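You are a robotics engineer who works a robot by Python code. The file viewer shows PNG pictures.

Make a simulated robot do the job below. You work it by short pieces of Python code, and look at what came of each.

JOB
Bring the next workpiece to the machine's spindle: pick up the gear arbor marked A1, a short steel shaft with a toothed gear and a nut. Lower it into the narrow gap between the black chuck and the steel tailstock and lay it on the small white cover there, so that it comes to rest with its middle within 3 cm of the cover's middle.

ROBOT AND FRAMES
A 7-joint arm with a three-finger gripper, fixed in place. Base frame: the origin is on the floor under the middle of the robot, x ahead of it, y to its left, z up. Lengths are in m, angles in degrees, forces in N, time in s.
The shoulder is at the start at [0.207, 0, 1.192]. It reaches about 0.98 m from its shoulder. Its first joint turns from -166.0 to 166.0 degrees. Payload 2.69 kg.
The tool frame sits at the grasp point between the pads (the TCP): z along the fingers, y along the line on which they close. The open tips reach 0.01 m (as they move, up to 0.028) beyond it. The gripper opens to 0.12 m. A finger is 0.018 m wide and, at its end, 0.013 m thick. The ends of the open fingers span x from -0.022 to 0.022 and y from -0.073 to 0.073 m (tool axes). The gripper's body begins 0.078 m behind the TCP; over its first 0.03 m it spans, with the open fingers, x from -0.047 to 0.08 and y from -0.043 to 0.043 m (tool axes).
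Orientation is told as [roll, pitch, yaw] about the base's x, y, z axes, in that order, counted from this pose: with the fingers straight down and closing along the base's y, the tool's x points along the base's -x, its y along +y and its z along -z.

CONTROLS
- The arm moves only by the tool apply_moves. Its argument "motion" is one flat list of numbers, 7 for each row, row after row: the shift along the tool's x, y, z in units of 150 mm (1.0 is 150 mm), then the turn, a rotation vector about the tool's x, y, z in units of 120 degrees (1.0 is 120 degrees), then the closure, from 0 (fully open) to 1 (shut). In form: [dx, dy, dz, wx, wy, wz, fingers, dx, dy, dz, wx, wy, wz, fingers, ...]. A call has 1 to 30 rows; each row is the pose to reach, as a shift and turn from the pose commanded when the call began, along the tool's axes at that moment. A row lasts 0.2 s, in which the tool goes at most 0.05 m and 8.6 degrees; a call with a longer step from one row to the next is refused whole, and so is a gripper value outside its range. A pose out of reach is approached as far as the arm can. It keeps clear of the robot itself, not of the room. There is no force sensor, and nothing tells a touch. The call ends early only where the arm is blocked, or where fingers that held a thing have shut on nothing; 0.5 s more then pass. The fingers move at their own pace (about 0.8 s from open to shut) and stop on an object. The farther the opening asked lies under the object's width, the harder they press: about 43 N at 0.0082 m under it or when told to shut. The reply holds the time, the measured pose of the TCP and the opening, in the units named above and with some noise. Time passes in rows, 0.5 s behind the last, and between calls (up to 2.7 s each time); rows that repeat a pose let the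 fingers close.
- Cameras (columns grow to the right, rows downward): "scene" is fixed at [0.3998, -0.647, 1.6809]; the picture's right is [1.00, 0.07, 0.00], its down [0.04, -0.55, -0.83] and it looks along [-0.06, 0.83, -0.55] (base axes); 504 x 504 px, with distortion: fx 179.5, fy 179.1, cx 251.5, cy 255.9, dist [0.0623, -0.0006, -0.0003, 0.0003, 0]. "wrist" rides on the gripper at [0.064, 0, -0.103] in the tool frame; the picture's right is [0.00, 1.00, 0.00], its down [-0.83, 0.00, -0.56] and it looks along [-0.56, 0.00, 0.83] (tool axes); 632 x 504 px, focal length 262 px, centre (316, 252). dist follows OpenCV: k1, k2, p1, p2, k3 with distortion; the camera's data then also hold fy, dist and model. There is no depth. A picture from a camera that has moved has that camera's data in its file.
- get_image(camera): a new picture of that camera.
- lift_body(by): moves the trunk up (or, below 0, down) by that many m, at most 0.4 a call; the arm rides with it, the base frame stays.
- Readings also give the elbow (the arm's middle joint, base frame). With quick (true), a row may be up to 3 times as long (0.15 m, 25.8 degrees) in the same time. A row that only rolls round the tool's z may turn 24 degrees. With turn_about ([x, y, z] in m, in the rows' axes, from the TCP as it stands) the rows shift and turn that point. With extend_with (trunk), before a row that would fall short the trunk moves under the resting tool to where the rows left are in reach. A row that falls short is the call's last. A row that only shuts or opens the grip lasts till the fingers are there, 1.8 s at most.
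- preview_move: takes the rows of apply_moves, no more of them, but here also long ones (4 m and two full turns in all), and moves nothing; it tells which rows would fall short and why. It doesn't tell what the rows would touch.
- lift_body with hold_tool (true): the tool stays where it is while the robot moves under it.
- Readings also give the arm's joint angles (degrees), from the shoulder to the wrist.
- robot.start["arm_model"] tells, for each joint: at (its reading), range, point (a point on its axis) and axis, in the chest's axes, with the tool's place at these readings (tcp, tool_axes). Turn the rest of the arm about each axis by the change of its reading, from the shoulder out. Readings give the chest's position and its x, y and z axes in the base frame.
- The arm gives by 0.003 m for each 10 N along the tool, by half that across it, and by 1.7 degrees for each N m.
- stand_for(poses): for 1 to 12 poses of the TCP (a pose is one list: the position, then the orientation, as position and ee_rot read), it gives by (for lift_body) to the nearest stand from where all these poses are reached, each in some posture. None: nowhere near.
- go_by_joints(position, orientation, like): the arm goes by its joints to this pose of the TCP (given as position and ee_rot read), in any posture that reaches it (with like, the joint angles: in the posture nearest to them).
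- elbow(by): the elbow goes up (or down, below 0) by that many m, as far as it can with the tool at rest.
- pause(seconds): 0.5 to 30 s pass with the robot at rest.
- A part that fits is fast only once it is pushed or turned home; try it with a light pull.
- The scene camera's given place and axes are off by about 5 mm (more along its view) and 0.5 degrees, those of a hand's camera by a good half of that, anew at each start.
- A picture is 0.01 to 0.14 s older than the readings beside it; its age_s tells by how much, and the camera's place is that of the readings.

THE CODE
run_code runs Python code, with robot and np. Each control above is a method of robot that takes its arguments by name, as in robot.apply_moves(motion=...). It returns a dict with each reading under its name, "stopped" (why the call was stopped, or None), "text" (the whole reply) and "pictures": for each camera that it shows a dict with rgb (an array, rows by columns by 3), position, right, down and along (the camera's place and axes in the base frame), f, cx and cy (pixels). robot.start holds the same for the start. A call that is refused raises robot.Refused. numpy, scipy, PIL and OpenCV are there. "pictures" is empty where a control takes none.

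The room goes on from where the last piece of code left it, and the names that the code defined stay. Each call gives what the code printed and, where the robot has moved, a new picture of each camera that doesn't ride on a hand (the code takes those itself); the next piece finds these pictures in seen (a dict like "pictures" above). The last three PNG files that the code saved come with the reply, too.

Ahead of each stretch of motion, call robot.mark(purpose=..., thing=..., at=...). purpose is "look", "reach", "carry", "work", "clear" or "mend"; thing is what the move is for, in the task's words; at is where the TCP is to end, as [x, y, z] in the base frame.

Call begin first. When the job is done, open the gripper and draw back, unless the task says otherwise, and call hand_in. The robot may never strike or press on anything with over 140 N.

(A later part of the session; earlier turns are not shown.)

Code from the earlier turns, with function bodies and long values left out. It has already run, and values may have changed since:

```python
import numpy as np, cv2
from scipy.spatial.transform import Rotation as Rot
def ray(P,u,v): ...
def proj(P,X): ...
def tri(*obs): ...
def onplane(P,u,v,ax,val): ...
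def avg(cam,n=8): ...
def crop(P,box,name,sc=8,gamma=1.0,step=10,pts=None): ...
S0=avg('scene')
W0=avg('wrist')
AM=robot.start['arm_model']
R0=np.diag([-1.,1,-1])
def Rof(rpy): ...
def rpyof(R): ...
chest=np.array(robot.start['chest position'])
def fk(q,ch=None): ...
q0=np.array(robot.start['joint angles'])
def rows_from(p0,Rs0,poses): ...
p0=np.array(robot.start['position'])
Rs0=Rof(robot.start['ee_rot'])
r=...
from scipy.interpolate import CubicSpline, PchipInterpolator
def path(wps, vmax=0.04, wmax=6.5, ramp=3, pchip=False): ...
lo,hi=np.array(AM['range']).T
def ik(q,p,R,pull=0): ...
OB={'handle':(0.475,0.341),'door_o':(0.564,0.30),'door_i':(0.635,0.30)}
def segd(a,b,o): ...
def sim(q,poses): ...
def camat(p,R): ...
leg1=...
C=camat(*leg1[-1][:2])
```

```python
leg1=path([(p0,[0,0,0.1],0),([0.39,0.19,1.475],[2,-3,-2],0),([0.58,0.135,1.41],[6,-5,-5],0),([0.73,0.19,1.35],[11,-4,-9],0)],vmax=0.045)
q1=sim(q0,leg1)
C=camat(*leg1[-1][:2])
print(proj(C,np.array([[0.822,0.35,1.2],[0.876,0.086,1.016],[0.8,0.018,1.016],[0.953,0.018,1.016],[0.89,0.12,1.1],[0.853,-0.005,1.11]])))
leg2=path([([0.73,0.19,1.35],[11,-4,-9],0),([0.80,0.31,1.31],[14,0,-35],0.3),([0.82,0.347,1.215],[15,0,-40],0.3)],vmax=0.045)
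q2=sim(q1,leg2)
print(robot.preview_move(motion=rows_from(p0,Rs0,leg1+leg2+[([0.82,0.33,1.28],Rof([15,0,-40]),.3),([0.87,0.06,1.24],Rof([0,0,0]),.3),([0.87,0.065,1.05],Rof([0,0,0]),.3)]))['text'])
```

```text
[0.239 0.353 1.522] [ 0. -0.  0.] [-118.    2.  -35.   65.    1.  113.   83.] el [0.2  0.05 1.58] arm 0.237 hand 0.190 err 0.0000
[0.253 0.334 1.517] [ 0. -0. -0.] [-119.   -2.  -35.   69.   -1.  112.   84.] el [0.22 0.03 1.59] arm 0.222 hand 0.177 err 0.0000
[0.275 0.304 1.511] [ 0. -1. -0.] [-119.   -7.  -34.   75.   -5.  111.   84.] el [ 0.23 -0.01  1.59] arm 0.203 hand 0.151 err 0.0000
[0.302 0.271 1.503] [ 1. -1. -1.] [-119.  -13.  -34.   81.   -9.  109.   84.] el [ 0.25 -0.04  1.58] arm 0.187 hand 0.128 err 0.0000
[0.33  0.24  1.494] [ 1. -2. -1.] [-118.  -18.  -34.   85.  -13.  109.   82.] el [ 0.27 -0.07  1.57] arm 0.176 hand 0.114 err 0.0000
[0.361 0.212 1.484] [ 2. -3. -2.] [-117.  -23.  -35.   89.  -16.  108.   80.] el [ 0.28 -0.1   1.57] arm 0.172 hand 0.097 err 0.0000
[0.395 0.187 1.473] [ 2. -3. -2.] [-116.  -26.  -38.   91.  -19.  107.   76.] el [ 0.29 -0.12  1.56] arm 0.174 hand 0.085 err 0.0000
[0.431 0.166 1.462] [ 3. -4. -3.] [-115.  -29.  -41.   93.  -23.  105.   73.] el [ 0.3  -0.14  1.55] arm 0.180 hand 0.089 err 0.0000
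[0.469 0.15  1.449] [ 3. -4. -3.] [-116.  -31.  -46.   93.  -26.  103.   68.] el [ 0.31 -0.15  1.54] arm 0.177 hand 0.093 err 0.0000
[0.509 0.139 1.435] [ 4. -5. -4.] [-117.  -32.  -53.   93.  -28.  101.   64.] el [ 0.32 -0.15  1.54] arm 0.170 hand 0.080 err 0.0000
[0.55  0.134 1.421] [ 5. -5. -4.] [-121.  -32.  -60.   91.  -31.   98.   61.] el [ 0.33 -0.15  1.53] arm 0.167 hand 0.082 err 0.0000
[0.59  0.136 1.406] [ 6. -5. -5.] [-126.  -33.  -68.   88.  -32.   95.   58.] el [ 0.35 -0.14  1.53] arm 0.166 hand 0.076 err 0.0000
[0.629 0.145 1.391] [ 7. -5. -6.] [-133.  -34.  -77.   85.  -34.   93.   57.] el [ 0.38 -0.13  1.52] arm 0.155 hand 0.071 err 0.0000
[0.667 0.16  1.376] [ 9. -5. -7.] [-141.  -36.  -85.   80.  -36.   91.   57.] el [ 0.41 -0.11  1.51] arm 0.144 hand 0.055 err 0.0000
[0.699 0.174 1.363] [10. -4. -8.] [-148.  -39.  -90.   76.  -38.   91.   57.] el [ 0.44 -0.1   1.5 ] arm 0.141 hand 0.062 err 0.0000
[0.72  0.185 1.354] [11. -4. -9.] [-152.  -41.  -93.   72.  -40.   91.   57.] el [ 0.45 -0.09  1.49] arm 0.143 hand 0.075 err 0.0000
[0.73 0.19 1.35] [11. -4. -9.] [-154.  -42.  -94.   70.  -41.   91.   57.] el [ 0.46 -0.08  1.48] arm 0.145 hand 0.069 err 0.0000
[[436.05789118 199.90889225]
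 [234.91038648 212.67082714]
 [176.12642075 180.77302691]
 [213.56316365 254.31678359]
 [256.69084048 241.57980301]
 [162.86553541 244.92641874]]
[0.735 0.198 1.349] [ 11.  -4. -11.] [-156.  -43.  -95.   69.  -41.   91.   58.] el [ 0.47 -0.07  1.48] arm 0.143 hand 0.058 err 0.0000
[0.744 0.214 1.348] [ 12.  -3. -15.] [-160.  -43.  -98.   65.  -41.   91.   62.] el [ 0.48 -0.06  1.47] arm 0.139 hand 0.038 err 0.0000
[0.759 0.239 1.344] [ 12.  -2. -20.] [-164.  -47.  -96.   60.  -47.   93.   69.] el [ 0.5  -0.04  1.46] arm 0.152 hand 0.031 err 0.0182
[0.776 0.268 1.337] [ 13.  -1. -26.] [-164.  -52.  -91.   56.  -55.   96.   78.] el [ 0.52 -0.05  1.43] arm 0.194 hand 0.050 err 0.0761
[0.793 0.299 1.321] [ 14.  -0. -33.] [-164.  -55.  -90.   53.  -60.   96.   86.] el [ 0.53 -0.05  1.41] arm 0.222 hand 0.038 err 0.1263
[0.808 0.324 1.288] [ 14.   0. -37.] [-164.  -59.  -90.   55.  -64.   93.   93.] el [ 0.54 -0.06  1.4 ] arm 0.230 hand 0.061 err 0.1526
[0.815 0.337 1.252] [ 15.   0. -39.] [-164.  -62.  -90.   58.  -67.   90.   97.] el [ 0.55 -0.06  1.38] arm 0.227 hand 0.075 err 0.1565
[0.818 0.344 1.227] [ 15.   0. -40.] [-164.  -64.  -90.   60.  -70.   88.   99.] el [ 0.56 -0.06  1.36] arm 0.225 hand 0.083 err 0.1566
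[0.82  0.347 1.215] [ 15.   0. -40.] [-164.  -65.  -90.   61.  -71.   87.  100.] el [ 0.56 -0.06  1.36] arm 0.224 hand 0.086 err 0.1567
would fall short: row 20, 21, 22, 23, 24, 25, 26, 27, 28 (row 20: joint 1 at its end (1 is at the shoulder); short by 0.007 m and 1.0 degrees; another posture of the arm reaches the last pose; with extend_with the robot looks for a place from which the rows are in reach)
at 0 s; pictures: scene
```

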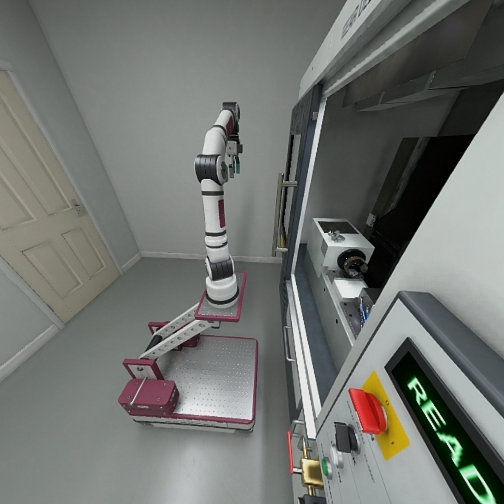

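```python
HB=np.array([(0.095,.03,-.1),(0.095,-.03,-.1),(0.08,.045,-.09),(0.08,-.045,-.09),(0,.045,-.09),(0.04,.045,-.09),(-.05,.045,-.1),(-.05,-.045,-.1),(.025,.084,-.035),(0,.084,-.035),(-.025,.084,-.035),(0,-.084,-.035),(0.095,.03,-.15)])
OB={'handle':(0.468,0.343),'door_o':(0.564,0.30),'door_m':(0.6,0.30),'door_i':(0.635,0.32)}
def clear(q):
    t,R,pts,axs=fk(q)
    arm=min(segd(a,b,o) for o in OB.values() for a,b in [(pts[1],pts[3]),(pts[3],pts[5]),(pts[5],t)])
    box=HB@R.T+t
    return t,arm,min(np.linalg.norm(box[:,:2]-o,axis=1).min() for o in OB.values())
for pe,re in [([0.50,0.11,1.43],[0,-5,0]),([0.47,0.11,1.43],[0,-5,0]),([0.45,0.12,1.44],[0,-5,0]),([0.48,0.08,1.44],[0,-5,0]),([0.46,0.13,1.46],[0,0,0]),([0.44,0.14,1.46],[0,0,0])]:
    qe=ik(np.array([-10,-10,12,100,0,85,25.]),np.array(pe),Rof(re))
    res=[clear(q0+(qe-q0)*s) for s in np.linspace(0,1,41)]
    print(pe,qe.round(0),'arm',min(r[1] for r in res).round(3),'hand',min(r[2] for r in res).round(3),[r[0].round(2) for r in res[::10]])
pe,re=[0.46,0.12,1.45],[0,-3,0]
for a,b in [(-10,14),(-25,0),(-40,-15)]:
    qe=ik(np.array([a,-10,b,100,0,85,25.]),np.array(pe),Rof(re))
    leg1=path([(pe,re,0),([0.60,0.125,1.40],[5,-5,-2],0),([0.74,0.19,1.35],[11,-4,-6],0)],vmax=0.045)
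    leg2=path([([0.74,0.19,1.35],[11,-4,-6],0),([0.80,0.31,1.31],[14,0,-35],0.3),([0.82,0.347,1.215],[15,0,-40],0.3)],vmax=0.045)
    print(a,b,qe.round(0));q2=sim(qe,leg1+leg2)
```

```text
4])]
[0.46, 0.13, 1.46] [-11. -13.  12.  90.   3. 102.  23.] arm 0.098 hand 0.031 [array([0.23, 0.36, 1.53]), array([0.33, 0.32, 1.51]), array([0.4 , 0.26, 1.5 ]), array([0.44, 0.19, 1.48]), array([0.46, 0.13, 1.46])]
[0.44, 0.14, 1.46] [-12. -15.  14.  92.   3. 103.  26.] arm 0.105 hand 0.041 [array([0.23, 0.36, 1.53]), array([0.33, 0.32, 1.51]), array([0.39, 0.26, 1.5 ]), array([0.43, 0.2 , 1.48]), array([0.44, 0.14, 1.46])]
-10 14 [ -9. -16.  12.  94.   2.  98.  21.]
[0.471 0.119 1.446] [ 0. -3. -0.] [ -9. -14.  11.  94.   2.  97.  21.] el [ 0.15 -0.    1.58] arm 0.203 hand 0.114 err 0.0000
[0.494 0.118 1.438] [ 1. -4. -0.] [ -9. -12.  11.  94.   2.  95.  20.] el [ 0.16 -0.    1.58] arm 0.195 hand 0.104 err 0.0000
[0.528 0.118 1.426] [ 2. -4. -1.] [-8. -9. 10. 92.  2. 91. 19.] el [0.19 0.   1.59] arm 0.186 hand 0.095 err 0.0000
[0.567 0.12  1.412] [ 4. -5. -1.] [-8. -4.  9. 90.  3. 88. 18.] el [0.22 0.01 1.59] arm 0.180 hand 0.094 err 0.0000
[0.606 0.127 1.398] [ 5. -5. -2.] [-7.  1.  9. 87.  3. 85. 18.] el [0.25 0.01 1.58] arm 0.174 hand 0.087 err 0.0000
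[0.644 0.139 1.384] [ 7. -5. -3.] [-8.  7.  9. 83.  4. 83. 19.] el [0.29 0.02 1.58] arm 0.167 hand 0.076 err 0.0000
[0.68  0.156 1.371] [ 8. -5. -4.] [-8. 12.  9. 78.  4. 82. 20.] el [0.33 0.02 1.57] arm 0.165 hand 0.081 err 0.0000
[0.71  0.173 1.361] [10. -4. -5.] [-9. 17.  9. 73.  4. 82. 22.] el [0.36 0.03 1.56] arm 0.165 hand 0.082 err 0.0000
[0.73  0.184 1.354] [11. -4. -6.] [-10.  21.   9.  69.   5.  82.  23.] el [0.38 0.03 1.55] arm 0.166 hand 0.083 err 0.0000
[0.74 0.19 1.35] [11. -4. -6.] [-10.  23.   9.  67.   5.  82.  24.] el [0.39 0.04 1.54] arm 0.167 hand 0.082 err 0.0000
[0.743 0.197 1.349] [11. -4. -8.] [-11.  24.   9.  66.   5.  82.  26.] el [0.39 0.04 1.54] arm 0.164 hand 0.076 err 0.0000
[0.75  0.21  1.348] [ 12.  -3. -11.] [-12.  25.   9.  64.   4.  83.  31.] el [0.4  0.05 1.53] arm 0.159 hand 0.068 err 0.0000
[0.76  0.23  1.345] [ 12.  -3. -16.] [-15.  28.   8.  60.   4.  83.  37.] el [0.41 0.06 1.52] arm 0.154 hand 0.049 err 0.0000
[0.772 0.254 1.34 ] [ 13.  -2. -22.] [-18.  31.   7.  55.   4.  84.  45.] el [0.43 0.07 1.51] arm 0.141 hand 0.047 err 0.0000
[0.784 0.279 1.332] [ 13.  -1. -28.] [-20.  34.   6.  51.   4.  84.  53.] el [0.44 0.09 1.49] arm 0.126 hand 0.060 err 0.0000
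[0.797 0.305 1.315] [ 14.  -0. -34.] [-23.  38.   5.  47.   4.  83.  60.] el [0.46 0.11 1.48] arm 0.110 hand 0.044 err 0.0000
[0.809 0.327 1.282] [ 14.   0. -38.] [-25.  41.   4.  48.   4.  78.  65.] el [0.47 0.12 1.46] arm 0.097 hand 0.055 err 0.0000
[0.815 0.338 1.249] [ 15.   0. -39.] [-26.  42.   4.  51.   4.  73.  67.] el [0.47 0.13 1.46] arm 0.091 hand 0.066 err 0.0000
[0.818 0.344 1.226] [ 15.   0. -40.] [-26.  43.   3.  53.   3.  70.  67.] el [0.47 0.13 1.45] arm 0.088 hand 0.072 err 0.0000
[0.82  0.347 1.215] [ 15.   0. -40.] [-26.  44.   3.  54.   3.  69.  67.] el [0.47 0.13 1.45] arm 0.086 hand 0.074 err 0.0000
-25 0 [-25. -15.   1.  94.  -1.  98.  26.]
[0.471 0.119 1.446] [ 0. -3. -0.] [-25. -14.   0.  94.  -1.  97.  25.] el [ 0.15 -0.03  1.58] arm 0.203 hand 0.114 err 0.0000
[0.494 0.118 1.438] [ 1. -4. -0.] [-25. -12.  -1.  94.  -1.  95.  23.] el [ 0.17 -0.02  1.58] arm 0.195 hand 0.104 err 0.0000
[0.528 0.118 1.426] [ 2. -4. -1.] [-24.  -8.  -3.  92.   0.  91.  21.] el [ 0.19 -0.01  1.59] arm 0.186 hand 0.095 err 0.0000
[0.567 0.12  1.412] [ 4. -5. -1.] [-23.  -4.  -5.  90.   2.  88.  19.] el [0.22 0.   1.59] arm 0.180 hand 0.094 err 0.0000
[0.606 0.127 1.398] [ 5. -5. -2.] [-22.   1.  -6.  87.   4.  85.  17.] el [0.25 0.01 1.58] arm 0.174 hand 0.087 err 0.0000
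[0.644 0.139 1.384] [ 7. -5. -3.] [-21.   7.  -7.  83.   6.  83.  17.] el [0.29 0.03 1.58] arm 0.167 hand 0.076 err 0.0000
[0.68  0.156 1.371] [ 8. -5. -4.] [-21.  12.  -7.  78.   8.  83.  17.] el [0.32 0.04 1.57] arm 0.165 hand 0.081 err 0.0000
[0.71  0.173 1.361] [10. -4. -5.] [-21.  17.  -7.  73.  10.  82.  18.] el [0.35 0.05 1.56] arm 0.165 hand 0.082 err 0.0000
[0.73  0.184 1.354] [11. -4. -6.] [-20.  21.  -7.  69.  11.  83.  19.] el [0.37 0.06 1.55] arm 0.166 hand 0.083 err 0.0000
[0.74 0.19 1.35] [11. -4. -6.] [-20.  23.  -7.  67.  12.  83.  19.] el [0.38 0.06 1.54] arm 0.167 hand 0.082 err 0.0000
[0.743 0.197 1.349] [11. -4. -8.] [-21.  23.  -7.  66.  12.  83.  22.] el [0.39 0.06 1.54] arm 0.164 hand 0.076 err 0.0000
[0.75  0.21  1.348] [ 12.  -3. -11.] [-22.  25.  -7.  64.  12.  83.  26.] el [0.39 0.07 1.53] arm 0.159 hand 0.068 err 0.0000
[0.76  0.23  1.345] [ 12.  -3. -16.] [-24.  28.  -8.  60.  12.  84.  33.] el [0.41 0.08 1.52] arm 0.150 hand 0.049 err 0.0000
[0.772 0.254 1.34 ] [ 13.  -2. -22.] [-26.  31.  -8.  55.  13.  84.  40.] el [0.42 0.1  1.51] arm 0.134 hand 0.047 err 0.0000
[0.784 0.279 1.332] [ 13.  -1. -28.] [-27.  35.  -9.  51.  13.  84.  48.] el [0.43 0.11 1.49] arm 0.118 hand 0.060 err 0.0000
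[0.797 0.305 1.315] [ 14.  -0. -34.] [-29.  38. -10.  47.  14.  83.  56.] el [0.45 0.13 1.48] arm 0.102 hand 0.044 err 0.0000
[0.809 0.327 1.282] [ 14.   0. -38.] [-31.  41. -11.  48.  14.  79.  60.] el [0.46 0.14 1.46] arm 0.088 hand 0.055 err 0.0000
[0.815 0.338 1.249] [ 15.   0. -39.] [-32.  43. -11.  51.  15.  74.  62.] el [0.46 0.15 1.46] arm 0.081 hand 0.066 err 0.0000
[0.818 0.344 1.226] [ 15.   0. -40.] [-32.  43. -11.  53.  15.  71.  62.] el [0.46 0.15 1.45] arm 0.077 hand 0.072 err 0.0000
[0.82  0.347 1.215] [ 15.   0. -40.] [-33.  44. -11.  54.  15.  69.  62.] el [0.46 0.15 1.45] arm 0.075 hand 0.074 err 0.0000
-40 -15 [-42. -15. -10.  94.  -4.  99.  31.]
[0.471 0.119 1.446] [ 0. -3. -0.] [-41. -14. -12.  94.  -4.  97.  30.] el [ 0.17 -0.05  1.58] arm 0.203 hand 0.114 err 0.0000
[0.494 0.118 1.438] [ 1. -4. -0.] [-41. -12. -14.  94.  -4.  95.  27.] el [ 0.18 -0.04  1.58] arm 0.195 hand 0.104 err 0.0000
[0.528 0.118 1.426] [ 2. -4. -1.] [-40.  -9. -17.  92.  -2.  91.  24.] el [ 0.2  -0.02  1.59] arm 0.186 hand 0.095 err 0.0000
[0.567 0.12  1.412] [ 4. -5. -1.] [-39.  -4. -20.  90.   0.  88.  20.] el [ 0.22 -0.01  1.59] arm 0.180 hand 0.094 err 0.0000
[0.606 0.127 1.398] [ 5. -5. -2.] [-37.   1. -22.  87.   4.  85.  17.] el [0.25 0.01 1.58] arm 0.174 hand 0.087 err 0.0000
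[0.644 0.139 1.384] [ 7. -5. -3.] [-36.   7. -23.  83.   8.  84.  15.] el [0.28 0.04 1.58] arm 0.167 hand 0.076 err 0.0000
[0.68  0.156 1.371] [ 8. -5. -4.] [-34.  13. -24.  78.  12.  83.  14.] el [0.32 0.06 1.57] arm 0.165 hand 0.081 err 0.0000
[0.71  0.173 1.361] [10. -4. -5.] [-33.  18. -24.  73.  16.  83.  14.] el [0.35 0.07 1.55] arm 0.165 hand 0.082 err 0.0000
[0.73  0.184 1.354] [11. -4. -6.] [-31.  22. -23.  69.  18.  84.  14.] el [0.37 0.08 1.54] arm 0.166 hand 0.083 err 0.0000
[0.74 0.19 1.35] [11. -4. -6.] [-31.  24. -23.  67.  19.  84.  15.] el [0.38 0.08 1.54] arm 0.167 hand 0.082 err 0.0000
[0.743 0.197 1.349] [11. -4. -8.] [-31.  25. -23.  66.  19.  84.  17.] el [0.38 0.09 1.53] arm 0.164 hand 0.076 err 0.0000
[0.75  0.21  1.348] [ 12.  -3. -11.] [-32.  26. -24.  64.  20.  85.  21.] el [0.39 0.09 1.53] arm 0.157 hand 0.068 err 0.0000
[0.76  0.23  1.345] [ 12.  -3. -16.] [-33.  29. -24.  60.  21.  85.  28.] el [0.4  0.11 1.52] arm 0.142 hand 0.049 err 0.0000
[0.772 0.254 1.34 ] [ 13.  -2. -22.] [-34.  32. -25.  55.  22.  86.  36.] el [0.41 0.12 1.5 ] arm 0.126 hand 0.047 err 0.0000
[0.784 0.279 1.332] [ 13.  -1. -28.] [-35.  36. -25.  51.  24.  86.  43.] el [0.43 0.13 1.49] arm 0.110 hand 0.060 err 0.0000
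[0.797 0.305 1.315] [ 14.  -0. -34.] [-36.  40. -26.  47.  25.  85.  51.] el [0.44 0.15 1.47] arm 0.093 hand 0.044 err 0.0000
[0.809 0.327 1.282] [ 14.   0. -38.] [-37.  43. -26.  48.  26.  81.  56.] el [0.45 0.16 1.46] arm 0.078 hand 0.055 err 0.0000
[0.815 0.338 1.249] [ 15.   0. -39.] [-38.  44. -26.  51.  26.  76.  57.] el [0.45 0.17 1.45] arm 0.069 hand 0.066 err 0.0000
[0.818 0.344 1.226] [ 15.   0. -40.] [-39.  45. -26.  53.  26.  73.  57.] el [0.45 0.18 1.45] arm 0.065 hand 0.072 err 0.0000
[0.82  0.347 1.215] [ 15.   0. -40.] [-39.  45. -26.  54.  27.  71.  57.] el [0.45 0.18 1.44] arm 0.063 hand 0.074 err 0.0000
at 0 s; pictures: none, as the robot has not moved
```

```python
pe,re=[0.42,0.125,1.46],[0,-3,0]
qe=ik(np.array([-3,-20,24,96,0,100,25.]),np.array(pe),Rof(re))
res=[clear(q0+(qe-q0)*s) for s in np.linspace(0,1,41)]
hc=min(r[2] for r in res)
print(qe.round(0),'arm',min(r[1] for r in res).round(3),'hand',hc,[r[0].round(2) for r in res[::10]])
if hc>0.045:
    robot.mark(purpose='reach',thing='gear arbor A1',at=[0.82,0.347,1.21])
    r=robot.go_by_joints(position=pe,orientation=re,like=[float(x) for x in qe])
    print(r['text'])
    W1=avg('wrist');crop(W1,(0,0,632,504),'w1.png',2,1.0,50)
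```

```text
[ -3. -21.  17.  95.   5. 101.  20.] arm 0.115 hand 0.05162177106371747 [array([0.23, 0.36, 1.53]), array([0.33, 0.31, 1.52]), array([0.39, 0.24, 1.5 ]), array([0.41, 0.18, 1.49]), array([0.42, 0.12, 1.46])]
clock: 5.8
position: [0.4199, 0.1248, 1.4598]
ee_rot: [-0.1, -3.0, 0.1]
opening: 0.12
joint angles: [-3.2, -20.7, 17.0, 95.2, 4.9, 101.7, 20.3]
elbow: [0.1026, 0.0056, 1.571]
trunk travel left (down, up): [-0.488, 0.098]
chest position: [0.2069, -0.0, 1.1911]
chest axes: [[1.0, 0.0, -0.0002], [0.0, 1.0, -0.0004], [0.0002, 0.0004, 1.0]]
at 6 s; pictures: scene, w1.png
```

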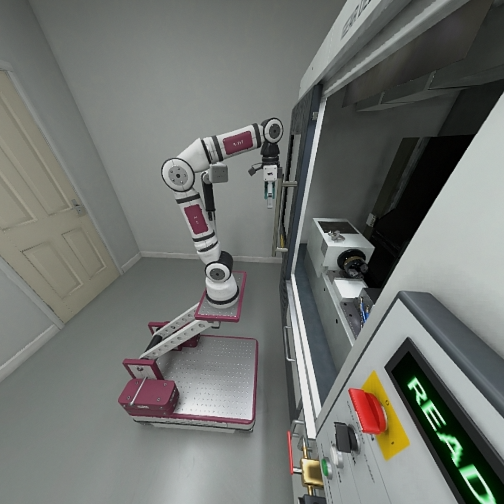

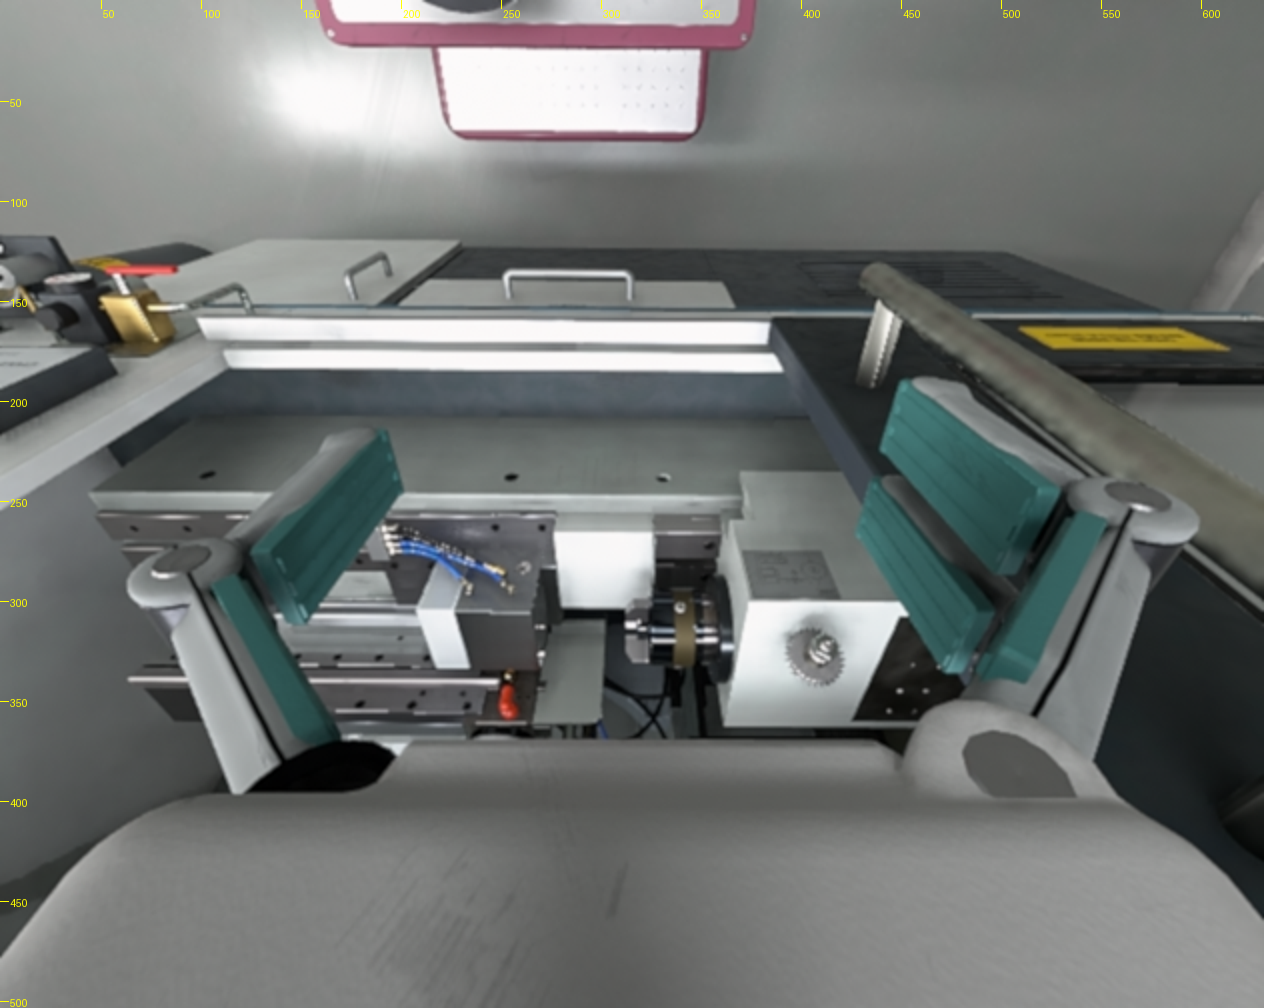

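```python
crop(W1,(380,295,440,360),'a.png',16,1.0,5)
crop(W1,(230,245,380,370),'b.png',8,0.8,10)
S1=avg('scene');crop(S1,(150,80,350,300),'c.png',5,0.8,10)
print(tri((W1,385,159),(W0,297.5,223.5)))
print(onplane(W1,384,172,2,0.865),onplane(W1,386,176,2,0.88))
```

```text
(array([0.5598, 0.3037, 0.8747]), [0.0008, 0.0008])
[0.5965 0.3087 0.865 ] [0.6019 0.3118 0.88  ]
at 6 s; pictures: a.png, b.png, c.png
```

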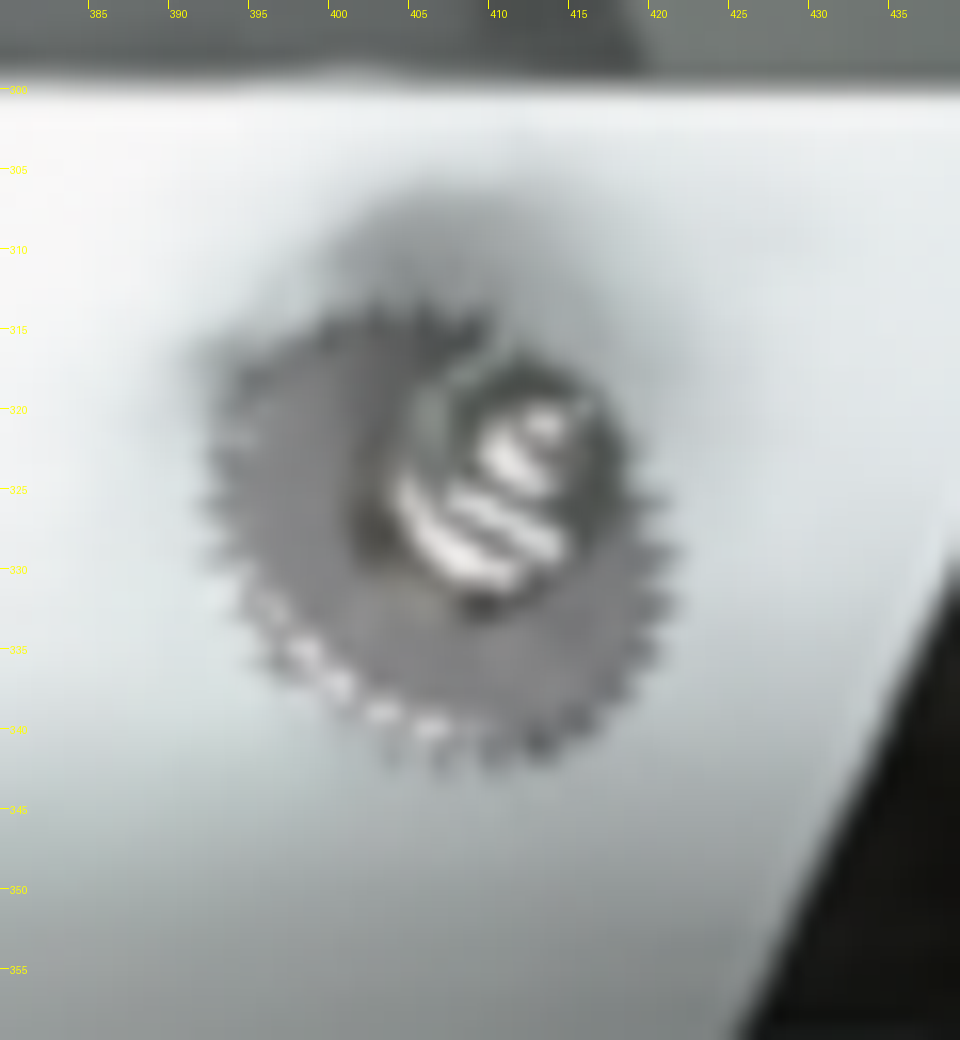

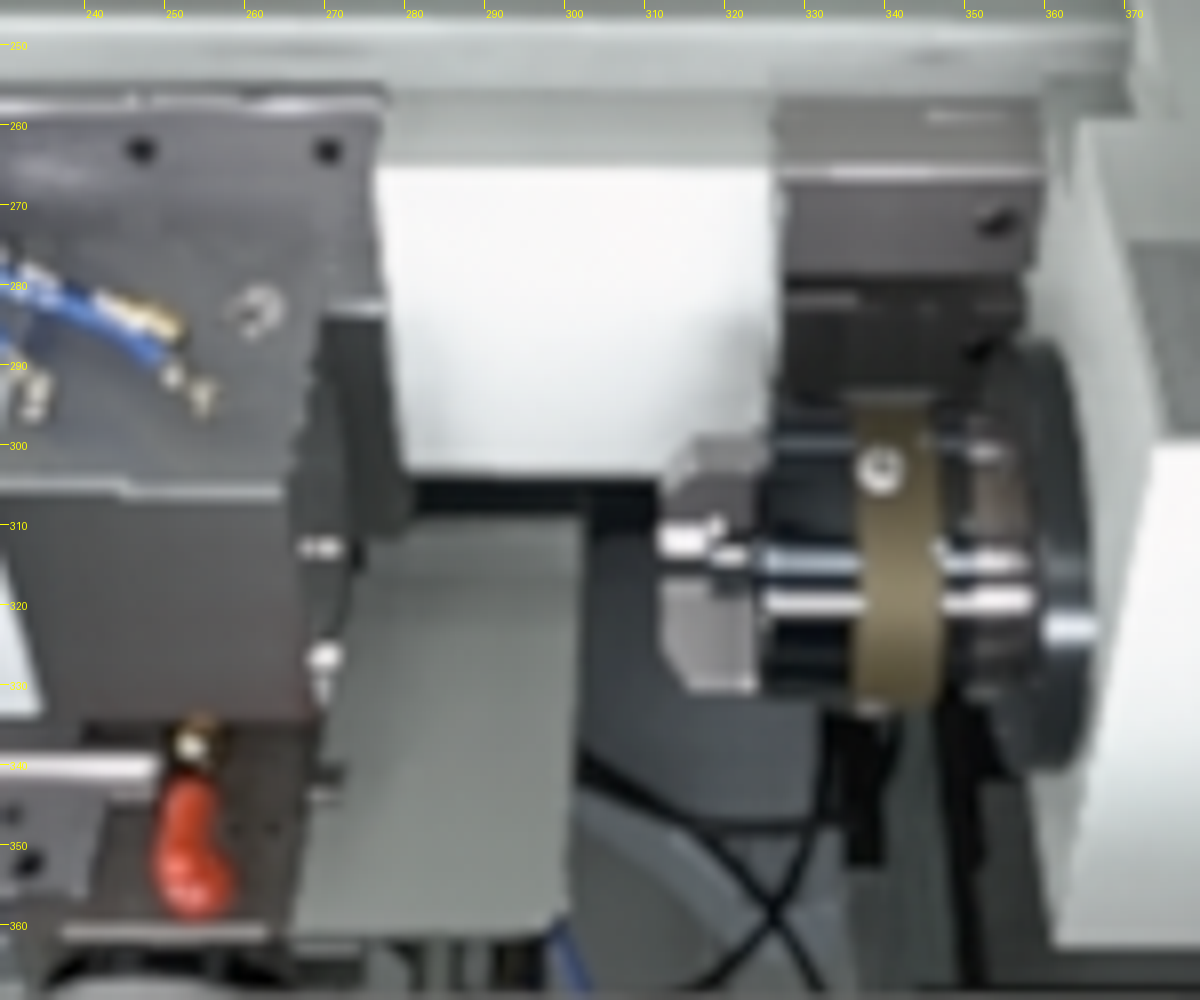

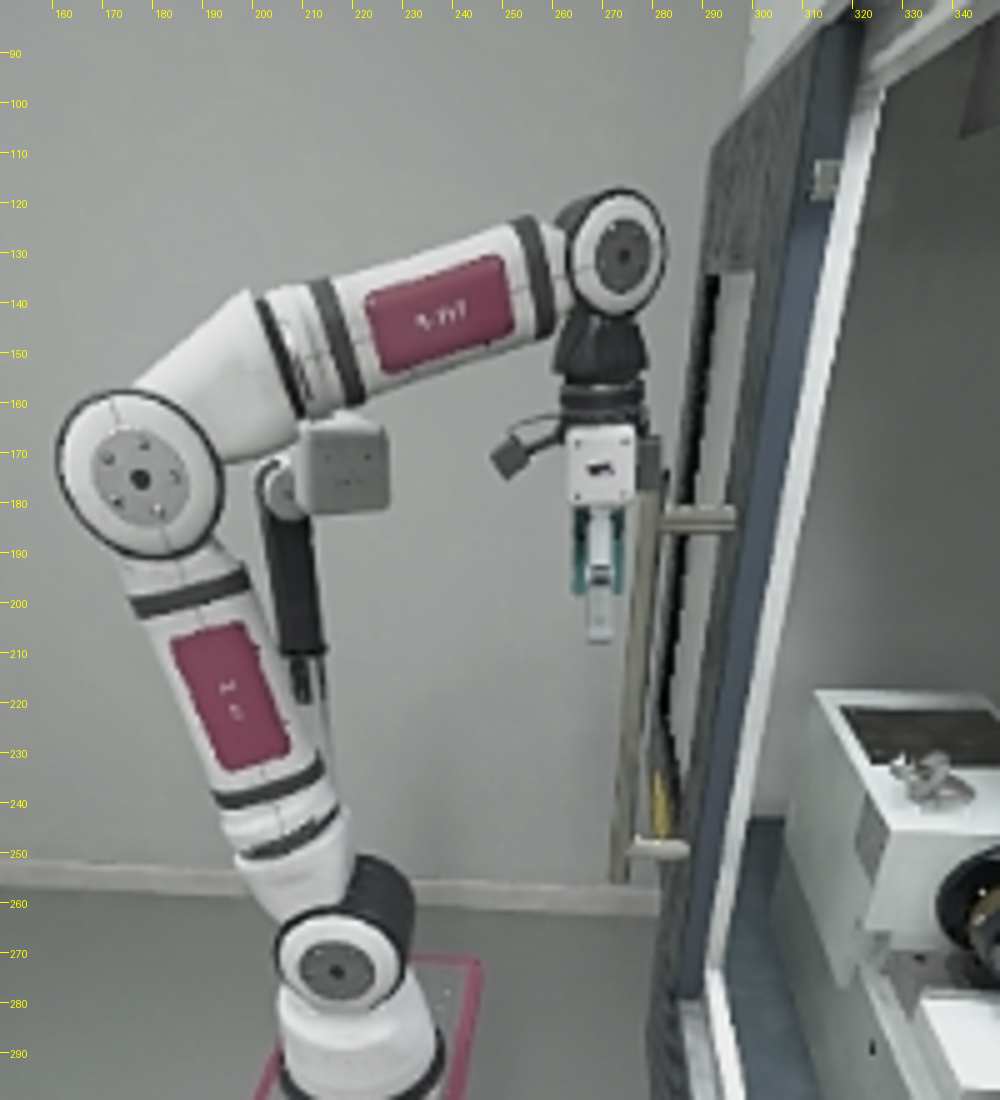

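```python
print('gear centre',tri((W1,406.5,327.5),(S0,335.2,234.8)))
print('tip',tri((W1,415,321.5),(S0,328.3,232.5)))
print('cover n-',tri((W1,276.5,265.5),(W0,210.5,308.7),(S0,342,297.3)))
print('cover n+',tri((W1,326.5,265.5),(W0,251.6,308.7),(S0,333.6,279.2)))
print('cover f-',tri((W1,280,303.5),(W0,219,338.7)),onplane(W1,280,303.5,2,1.017))
print('hs',tri((W1,373.5,299.5),(W0,272.6,342),(S0,327.7,245.5)),tri((W1,361,362.5),(S0,374.5,247.3)))
print('tail',tri((W1,265,305.5),(W0,196.5,344),(S0,362,287.7)))
print('jaw',onplane(W1,312,320,2,1.11))
def cur(r): return np.array(r['position']),Rof(r['ee_rot']),np.array(r['joint angles'])
qc=np.array(r['joint angles'])
cmd=(np.array(pe),Rof(re))
e1=([0.745,0.20,1.35],[10,-6,0],0)
leg1=path([(pe,re,0),([0.60,0.135,1.395],[5,-5,0],0),e1],vmax=0.045)
q1=sim(qc,leg1)
C=camat(*leg1[-1][:2])
print(proj(C,np.array([[0.822,0.34,1.2],[0.79,0.36,1.22],[0.876,0.086,1.016],[0.8,0.018,1.016],[0.953,0.018,1.016],[0.89,0.12,1.1],[0.853,-0.005,1.11]])))
print(robot.preview_move(motion=rows_from(*cmd,leg1))['text'])
```

```text
gear centre (array([0.8132, 0.3219, 1.2057]), [0.0002, 0.0002])
tip (array([0.7749, 0.3271, 1.2181]), [0.0017, 0.0017])
cover n- (array([0.7999, 0.0195, 1.0164]), [0.0014, 0.0017, 0.0019])
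cover n+ (array([0.8005, 0.1542, 1.0157]), [0.0015, 0.0014, 0.0007])
cover f- (array([0.9392, 0.0213, 1.0272]), [0.0009, 0.0009]) [0.9493 0.0192 1.017 ]
hs (array([0.7593, 0.2483, 1.1763]), [0.0006, 0.0013, 0.0011]) (array([0.9995, 0.2484, 1.1747]), [0.0022, 0.0022])
tail (array([ 0.8541, -0.0037,  1.1095]), [0.0025, 0.004, 0.0043])
jaw [0.9098 0.1176 1.11  ]
[0.431 0.125 1.456] [ 0. -3.  0.] [ -3. -19.  17.  95.   5. 100.  20.] el [0.11 0.01 1.57] arm 0.220 hand 0.129 err 0.0000
[0.454 0.124 1.447] [ 1. -3.  0.] [ -3. -17.  16.  95.   5.  98.  19.] el [0.13 0.01 1.58] arm 0.208 hand 0.123 err 0.0000
[0.488 0.123 1.435] [ 2. -4. -0.] [ -2. -13.  16.  95.   4.  94.  18.] el [0.15 0.01 1.58] arm 0.192 hand 0.103 err 0.0000
[0.528 0.124 1.42 ] [ 3. -4. -0.] [-2. -9. 16. 93.  4. 90. 17.] el [0.18 0.01 1.59] arm 0.179 hand 0.088 err 0.0000
[0.568 0.128 1.406] [ 4. -5.  0.] [-2. -4. 16. 91.  3. 87. 17.] el [0.22 0.01 1.59] arm 0.172 hand 0.085 err 0.0000
[0.607 0.137 1.393] [ 5. -5.  0.] [-2.  2. 16. 88.  3. 84. 17.] el [0.26 0.01 1.58] arm 0.163 hand 0.078 err 0.0000
[0.646 0.15  1.38 ] [ 6. -5. -0.] [-2.  7. 16. 83.  2. 83. 18.] el [0.29 0.01 1.58] arm 0.156 hand 0.066 err 0.0000
[0.683 0.167 1.369] [ 8. -6.  0.] [-4. 13. 17. 78.  2. 82. 19.] el [0.33 0.02 1.57] arm 0.157 hand 0.070 err 0.0000
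[0.714 0.183 1.359] [ 9. -6.  0.] [-5. 19. 17. 72.  1. 81. 20.] el [0.37 0.02 1.55] arm 0.158 hand 0.072 err 0.0000
[0.735 0.194 1.353] [10. -6. -0.] [-6. 22. 17. 68.  0. 82. 21.] el [0.39 0.03 1.54] arm 0.160 hand 0.082 err 0.0000
[0.745 0.2   1.35 ] [10. -6. -0.] [-6. 24. 17. 66.  0. 82. 21.] el [0.4  0.03 1.54] arm 0.163 hand 0.081 err 0.0000
[[411.28659839 206.25393683]
 [445.67325466 187.30779898]
 [213.61226462 190.68155867]
 [153.08181698 145.79194399]
 [184.71393901 231.5950403 ]
 [232.58032701 223.42467063]
 [128.12341453 211.59230711]]
every row is in reach
at 6 s; pictures: scene
```

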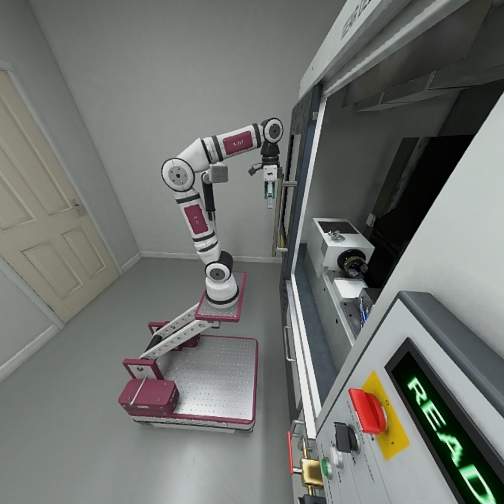

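```python
e1=([0.75,0.205,1.335],[6,-6,-3],0)
leg1=path([(pe,re,0),([0.60,0.135,1.39],[3,-5,-1],0),e1],vmax=0.045)
robot.mark(purpose='reach',thing='gear arbor A1',at=[0.815,0.322,1.21])
r=robot.apply_moves(motion=rows_from(*cmd,leg1));print(r['text'])
cmd=leg1[-1][:2]
W2=avg('wrist');crop(W2,(0,0,632,504),'w.png',2,1.0,50)
u,v=proj(W2,np.array([0.815,0.322,1.205]))[0].astype(int)
crop(W2,(u-60,v-65,u+60,v+55),'a.png',9,1.0,10)
```

```text
clock: 8.8
position: [0.7498, 0.205, 1.334]
ee_rot: [5.9, -5.6, -2.9]
opening: 0.12
joint angles: [-8.8, 25.7, 17.1, 65.0, -4.6, 82.5, 26.7]
elbow: [0.4056, 0.0398, 1.528]
joints allow a turn about the tool's z of: [160.0, -220.0]
trunk travel left (down, up): [-0.488, 0.098]
chest position: [0.2074, 0.0002, 1.191]
chest axes: [[1.0, 0.0, -0.0007], [0.0, 1.0, -0.0005], [0.0007, 0.0005, 1.0]]
at 9 s; pictures: scene, w.png, a.png
```

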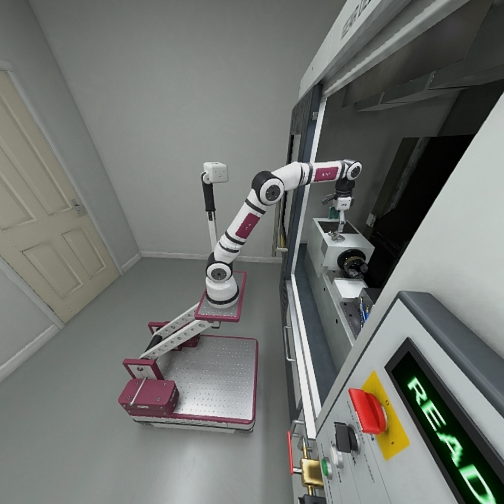

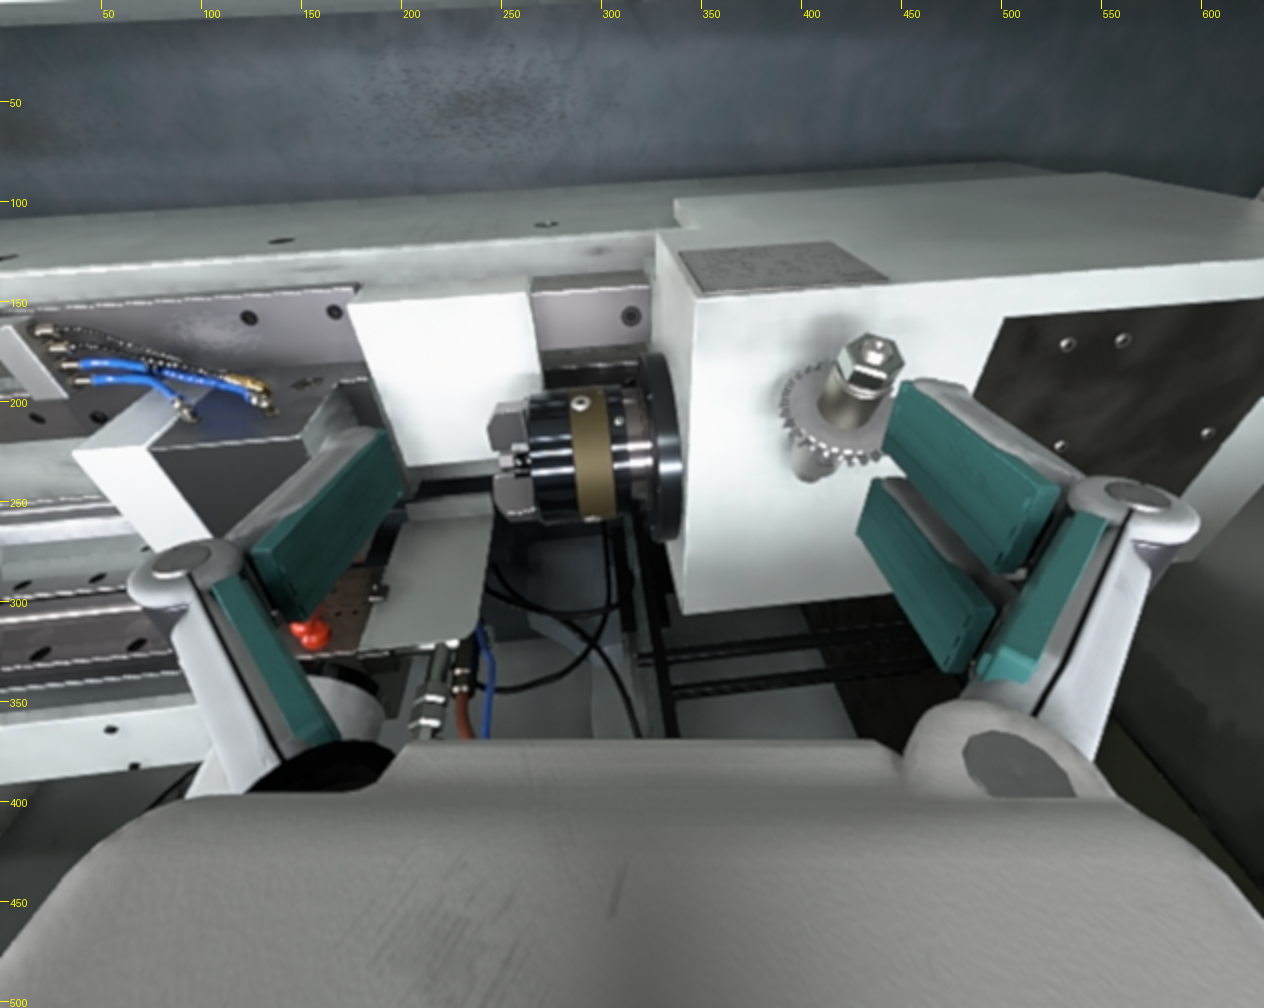

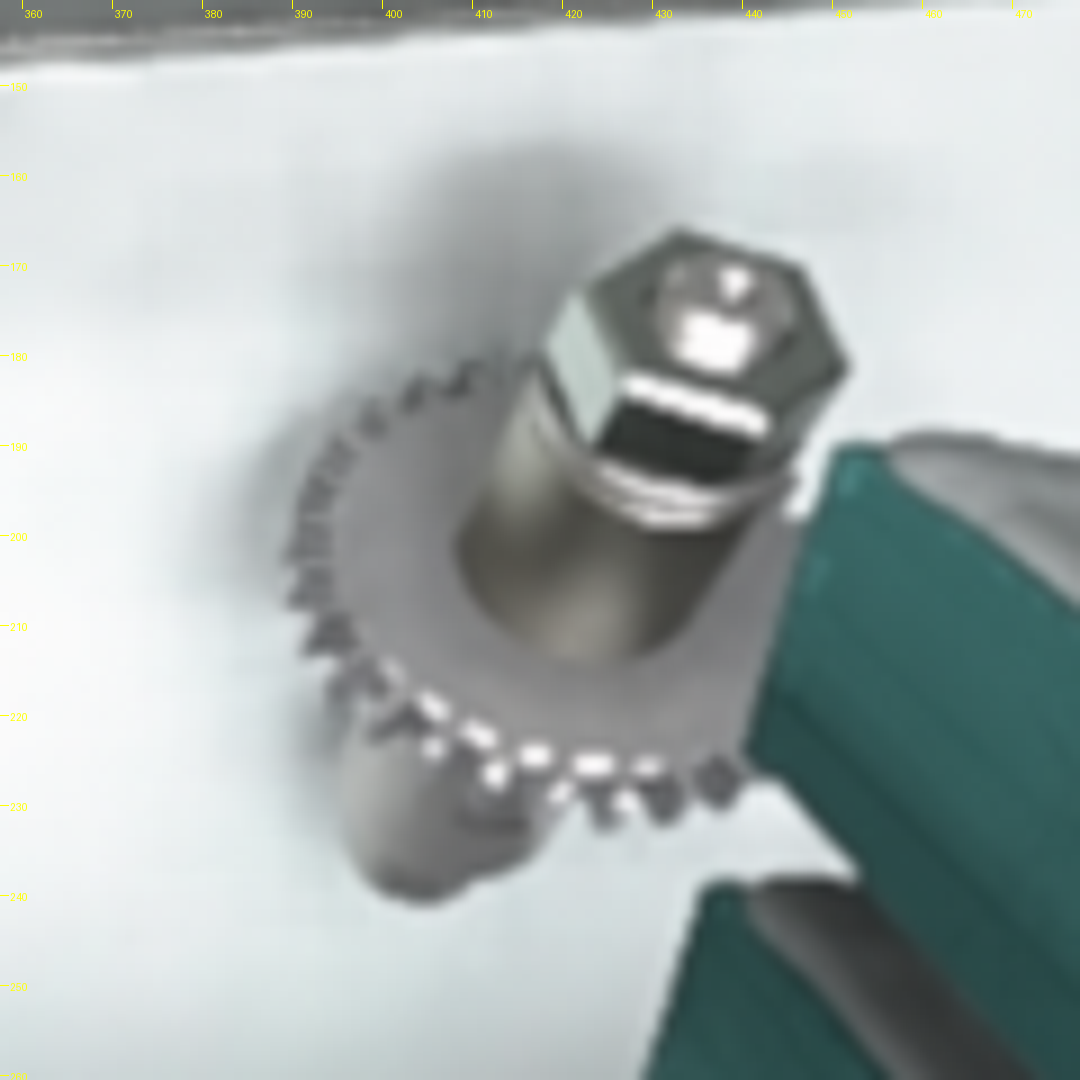

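```python
print('gear centre',tri((W1,406.5,327.5),(W2,422,202.5)),tri((W1,406.5,327.5),(W2,422,202.5),(S0,335.2,234.8)))
print('nut face',tri((W1,412.8,322.7),(W2,437,177.3)),tri((W1,412.8,322.7),(W2,437,177.3),(S0,329.5,232.7)))
print('cover n-',tri((W1,276.5,265.5),(W0,210.5,308.7),(W2,174,153)))
print('cover n+',tri((W1,326.5,265.5),(W0,251.6,308.7),(W2,263,147)))
print('cover f-',tri((W1,280,303.5),(W0,219,338.7),(W2,203,233)))
print('hs',tri((W1,373.5,299.5),(W0,272.6,342),(W2,347,148.5)),tri((W1,361,362.5),(W2,342.5,306.5)))
print('tail',tri((W1,265,305.5),(W0,196.5,344),(W2,150,218)))
crop(W2,(120,130,350,320),'b.png',5,1.0,10)
S2=avg('scene');crop(S2,(300,150,400,320),'c.png',7,0.8,10)
```

```text
gear centre (array([0.8064, 0.32  , 1.2115]), [0.0011, 0.0011]) (array([0.8123, 0.323 , 1.2056]), [0.0014, 0.0025, 0.0012])
nut face (array([0.7755, 0.3222, 1.2231]), [0.0004, 0.0004]) (array([0.7794, 0.3247, 1.2179]), [0.0015, 0.0018, 0.0012])
cover n- (array([0.8042, 0.0196, 1.0132]), [0.0011, 0.003, 0.0024])
cover n+ (array([0.8036, 0.1543, 1.0136]), [0.0021, 0.002, 0.0014])
cover f- (array([0.9473, 0.0201, 1.0203]), [0.0012, 0.0024, 0.0025])
hs (array([0.7599, 0.2493, 1.177 ]), [0.0013, 0.0012, 0.0018]) (array([1.0107, 0.2531, 1.17  ]), [0.0024, 0.0024])
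tail (array([ 0.856 , -0.0019,  1.1105]), [0.0017, 0.0038, 0.0029])
at 9 s; pictures: b.png, c.png
```

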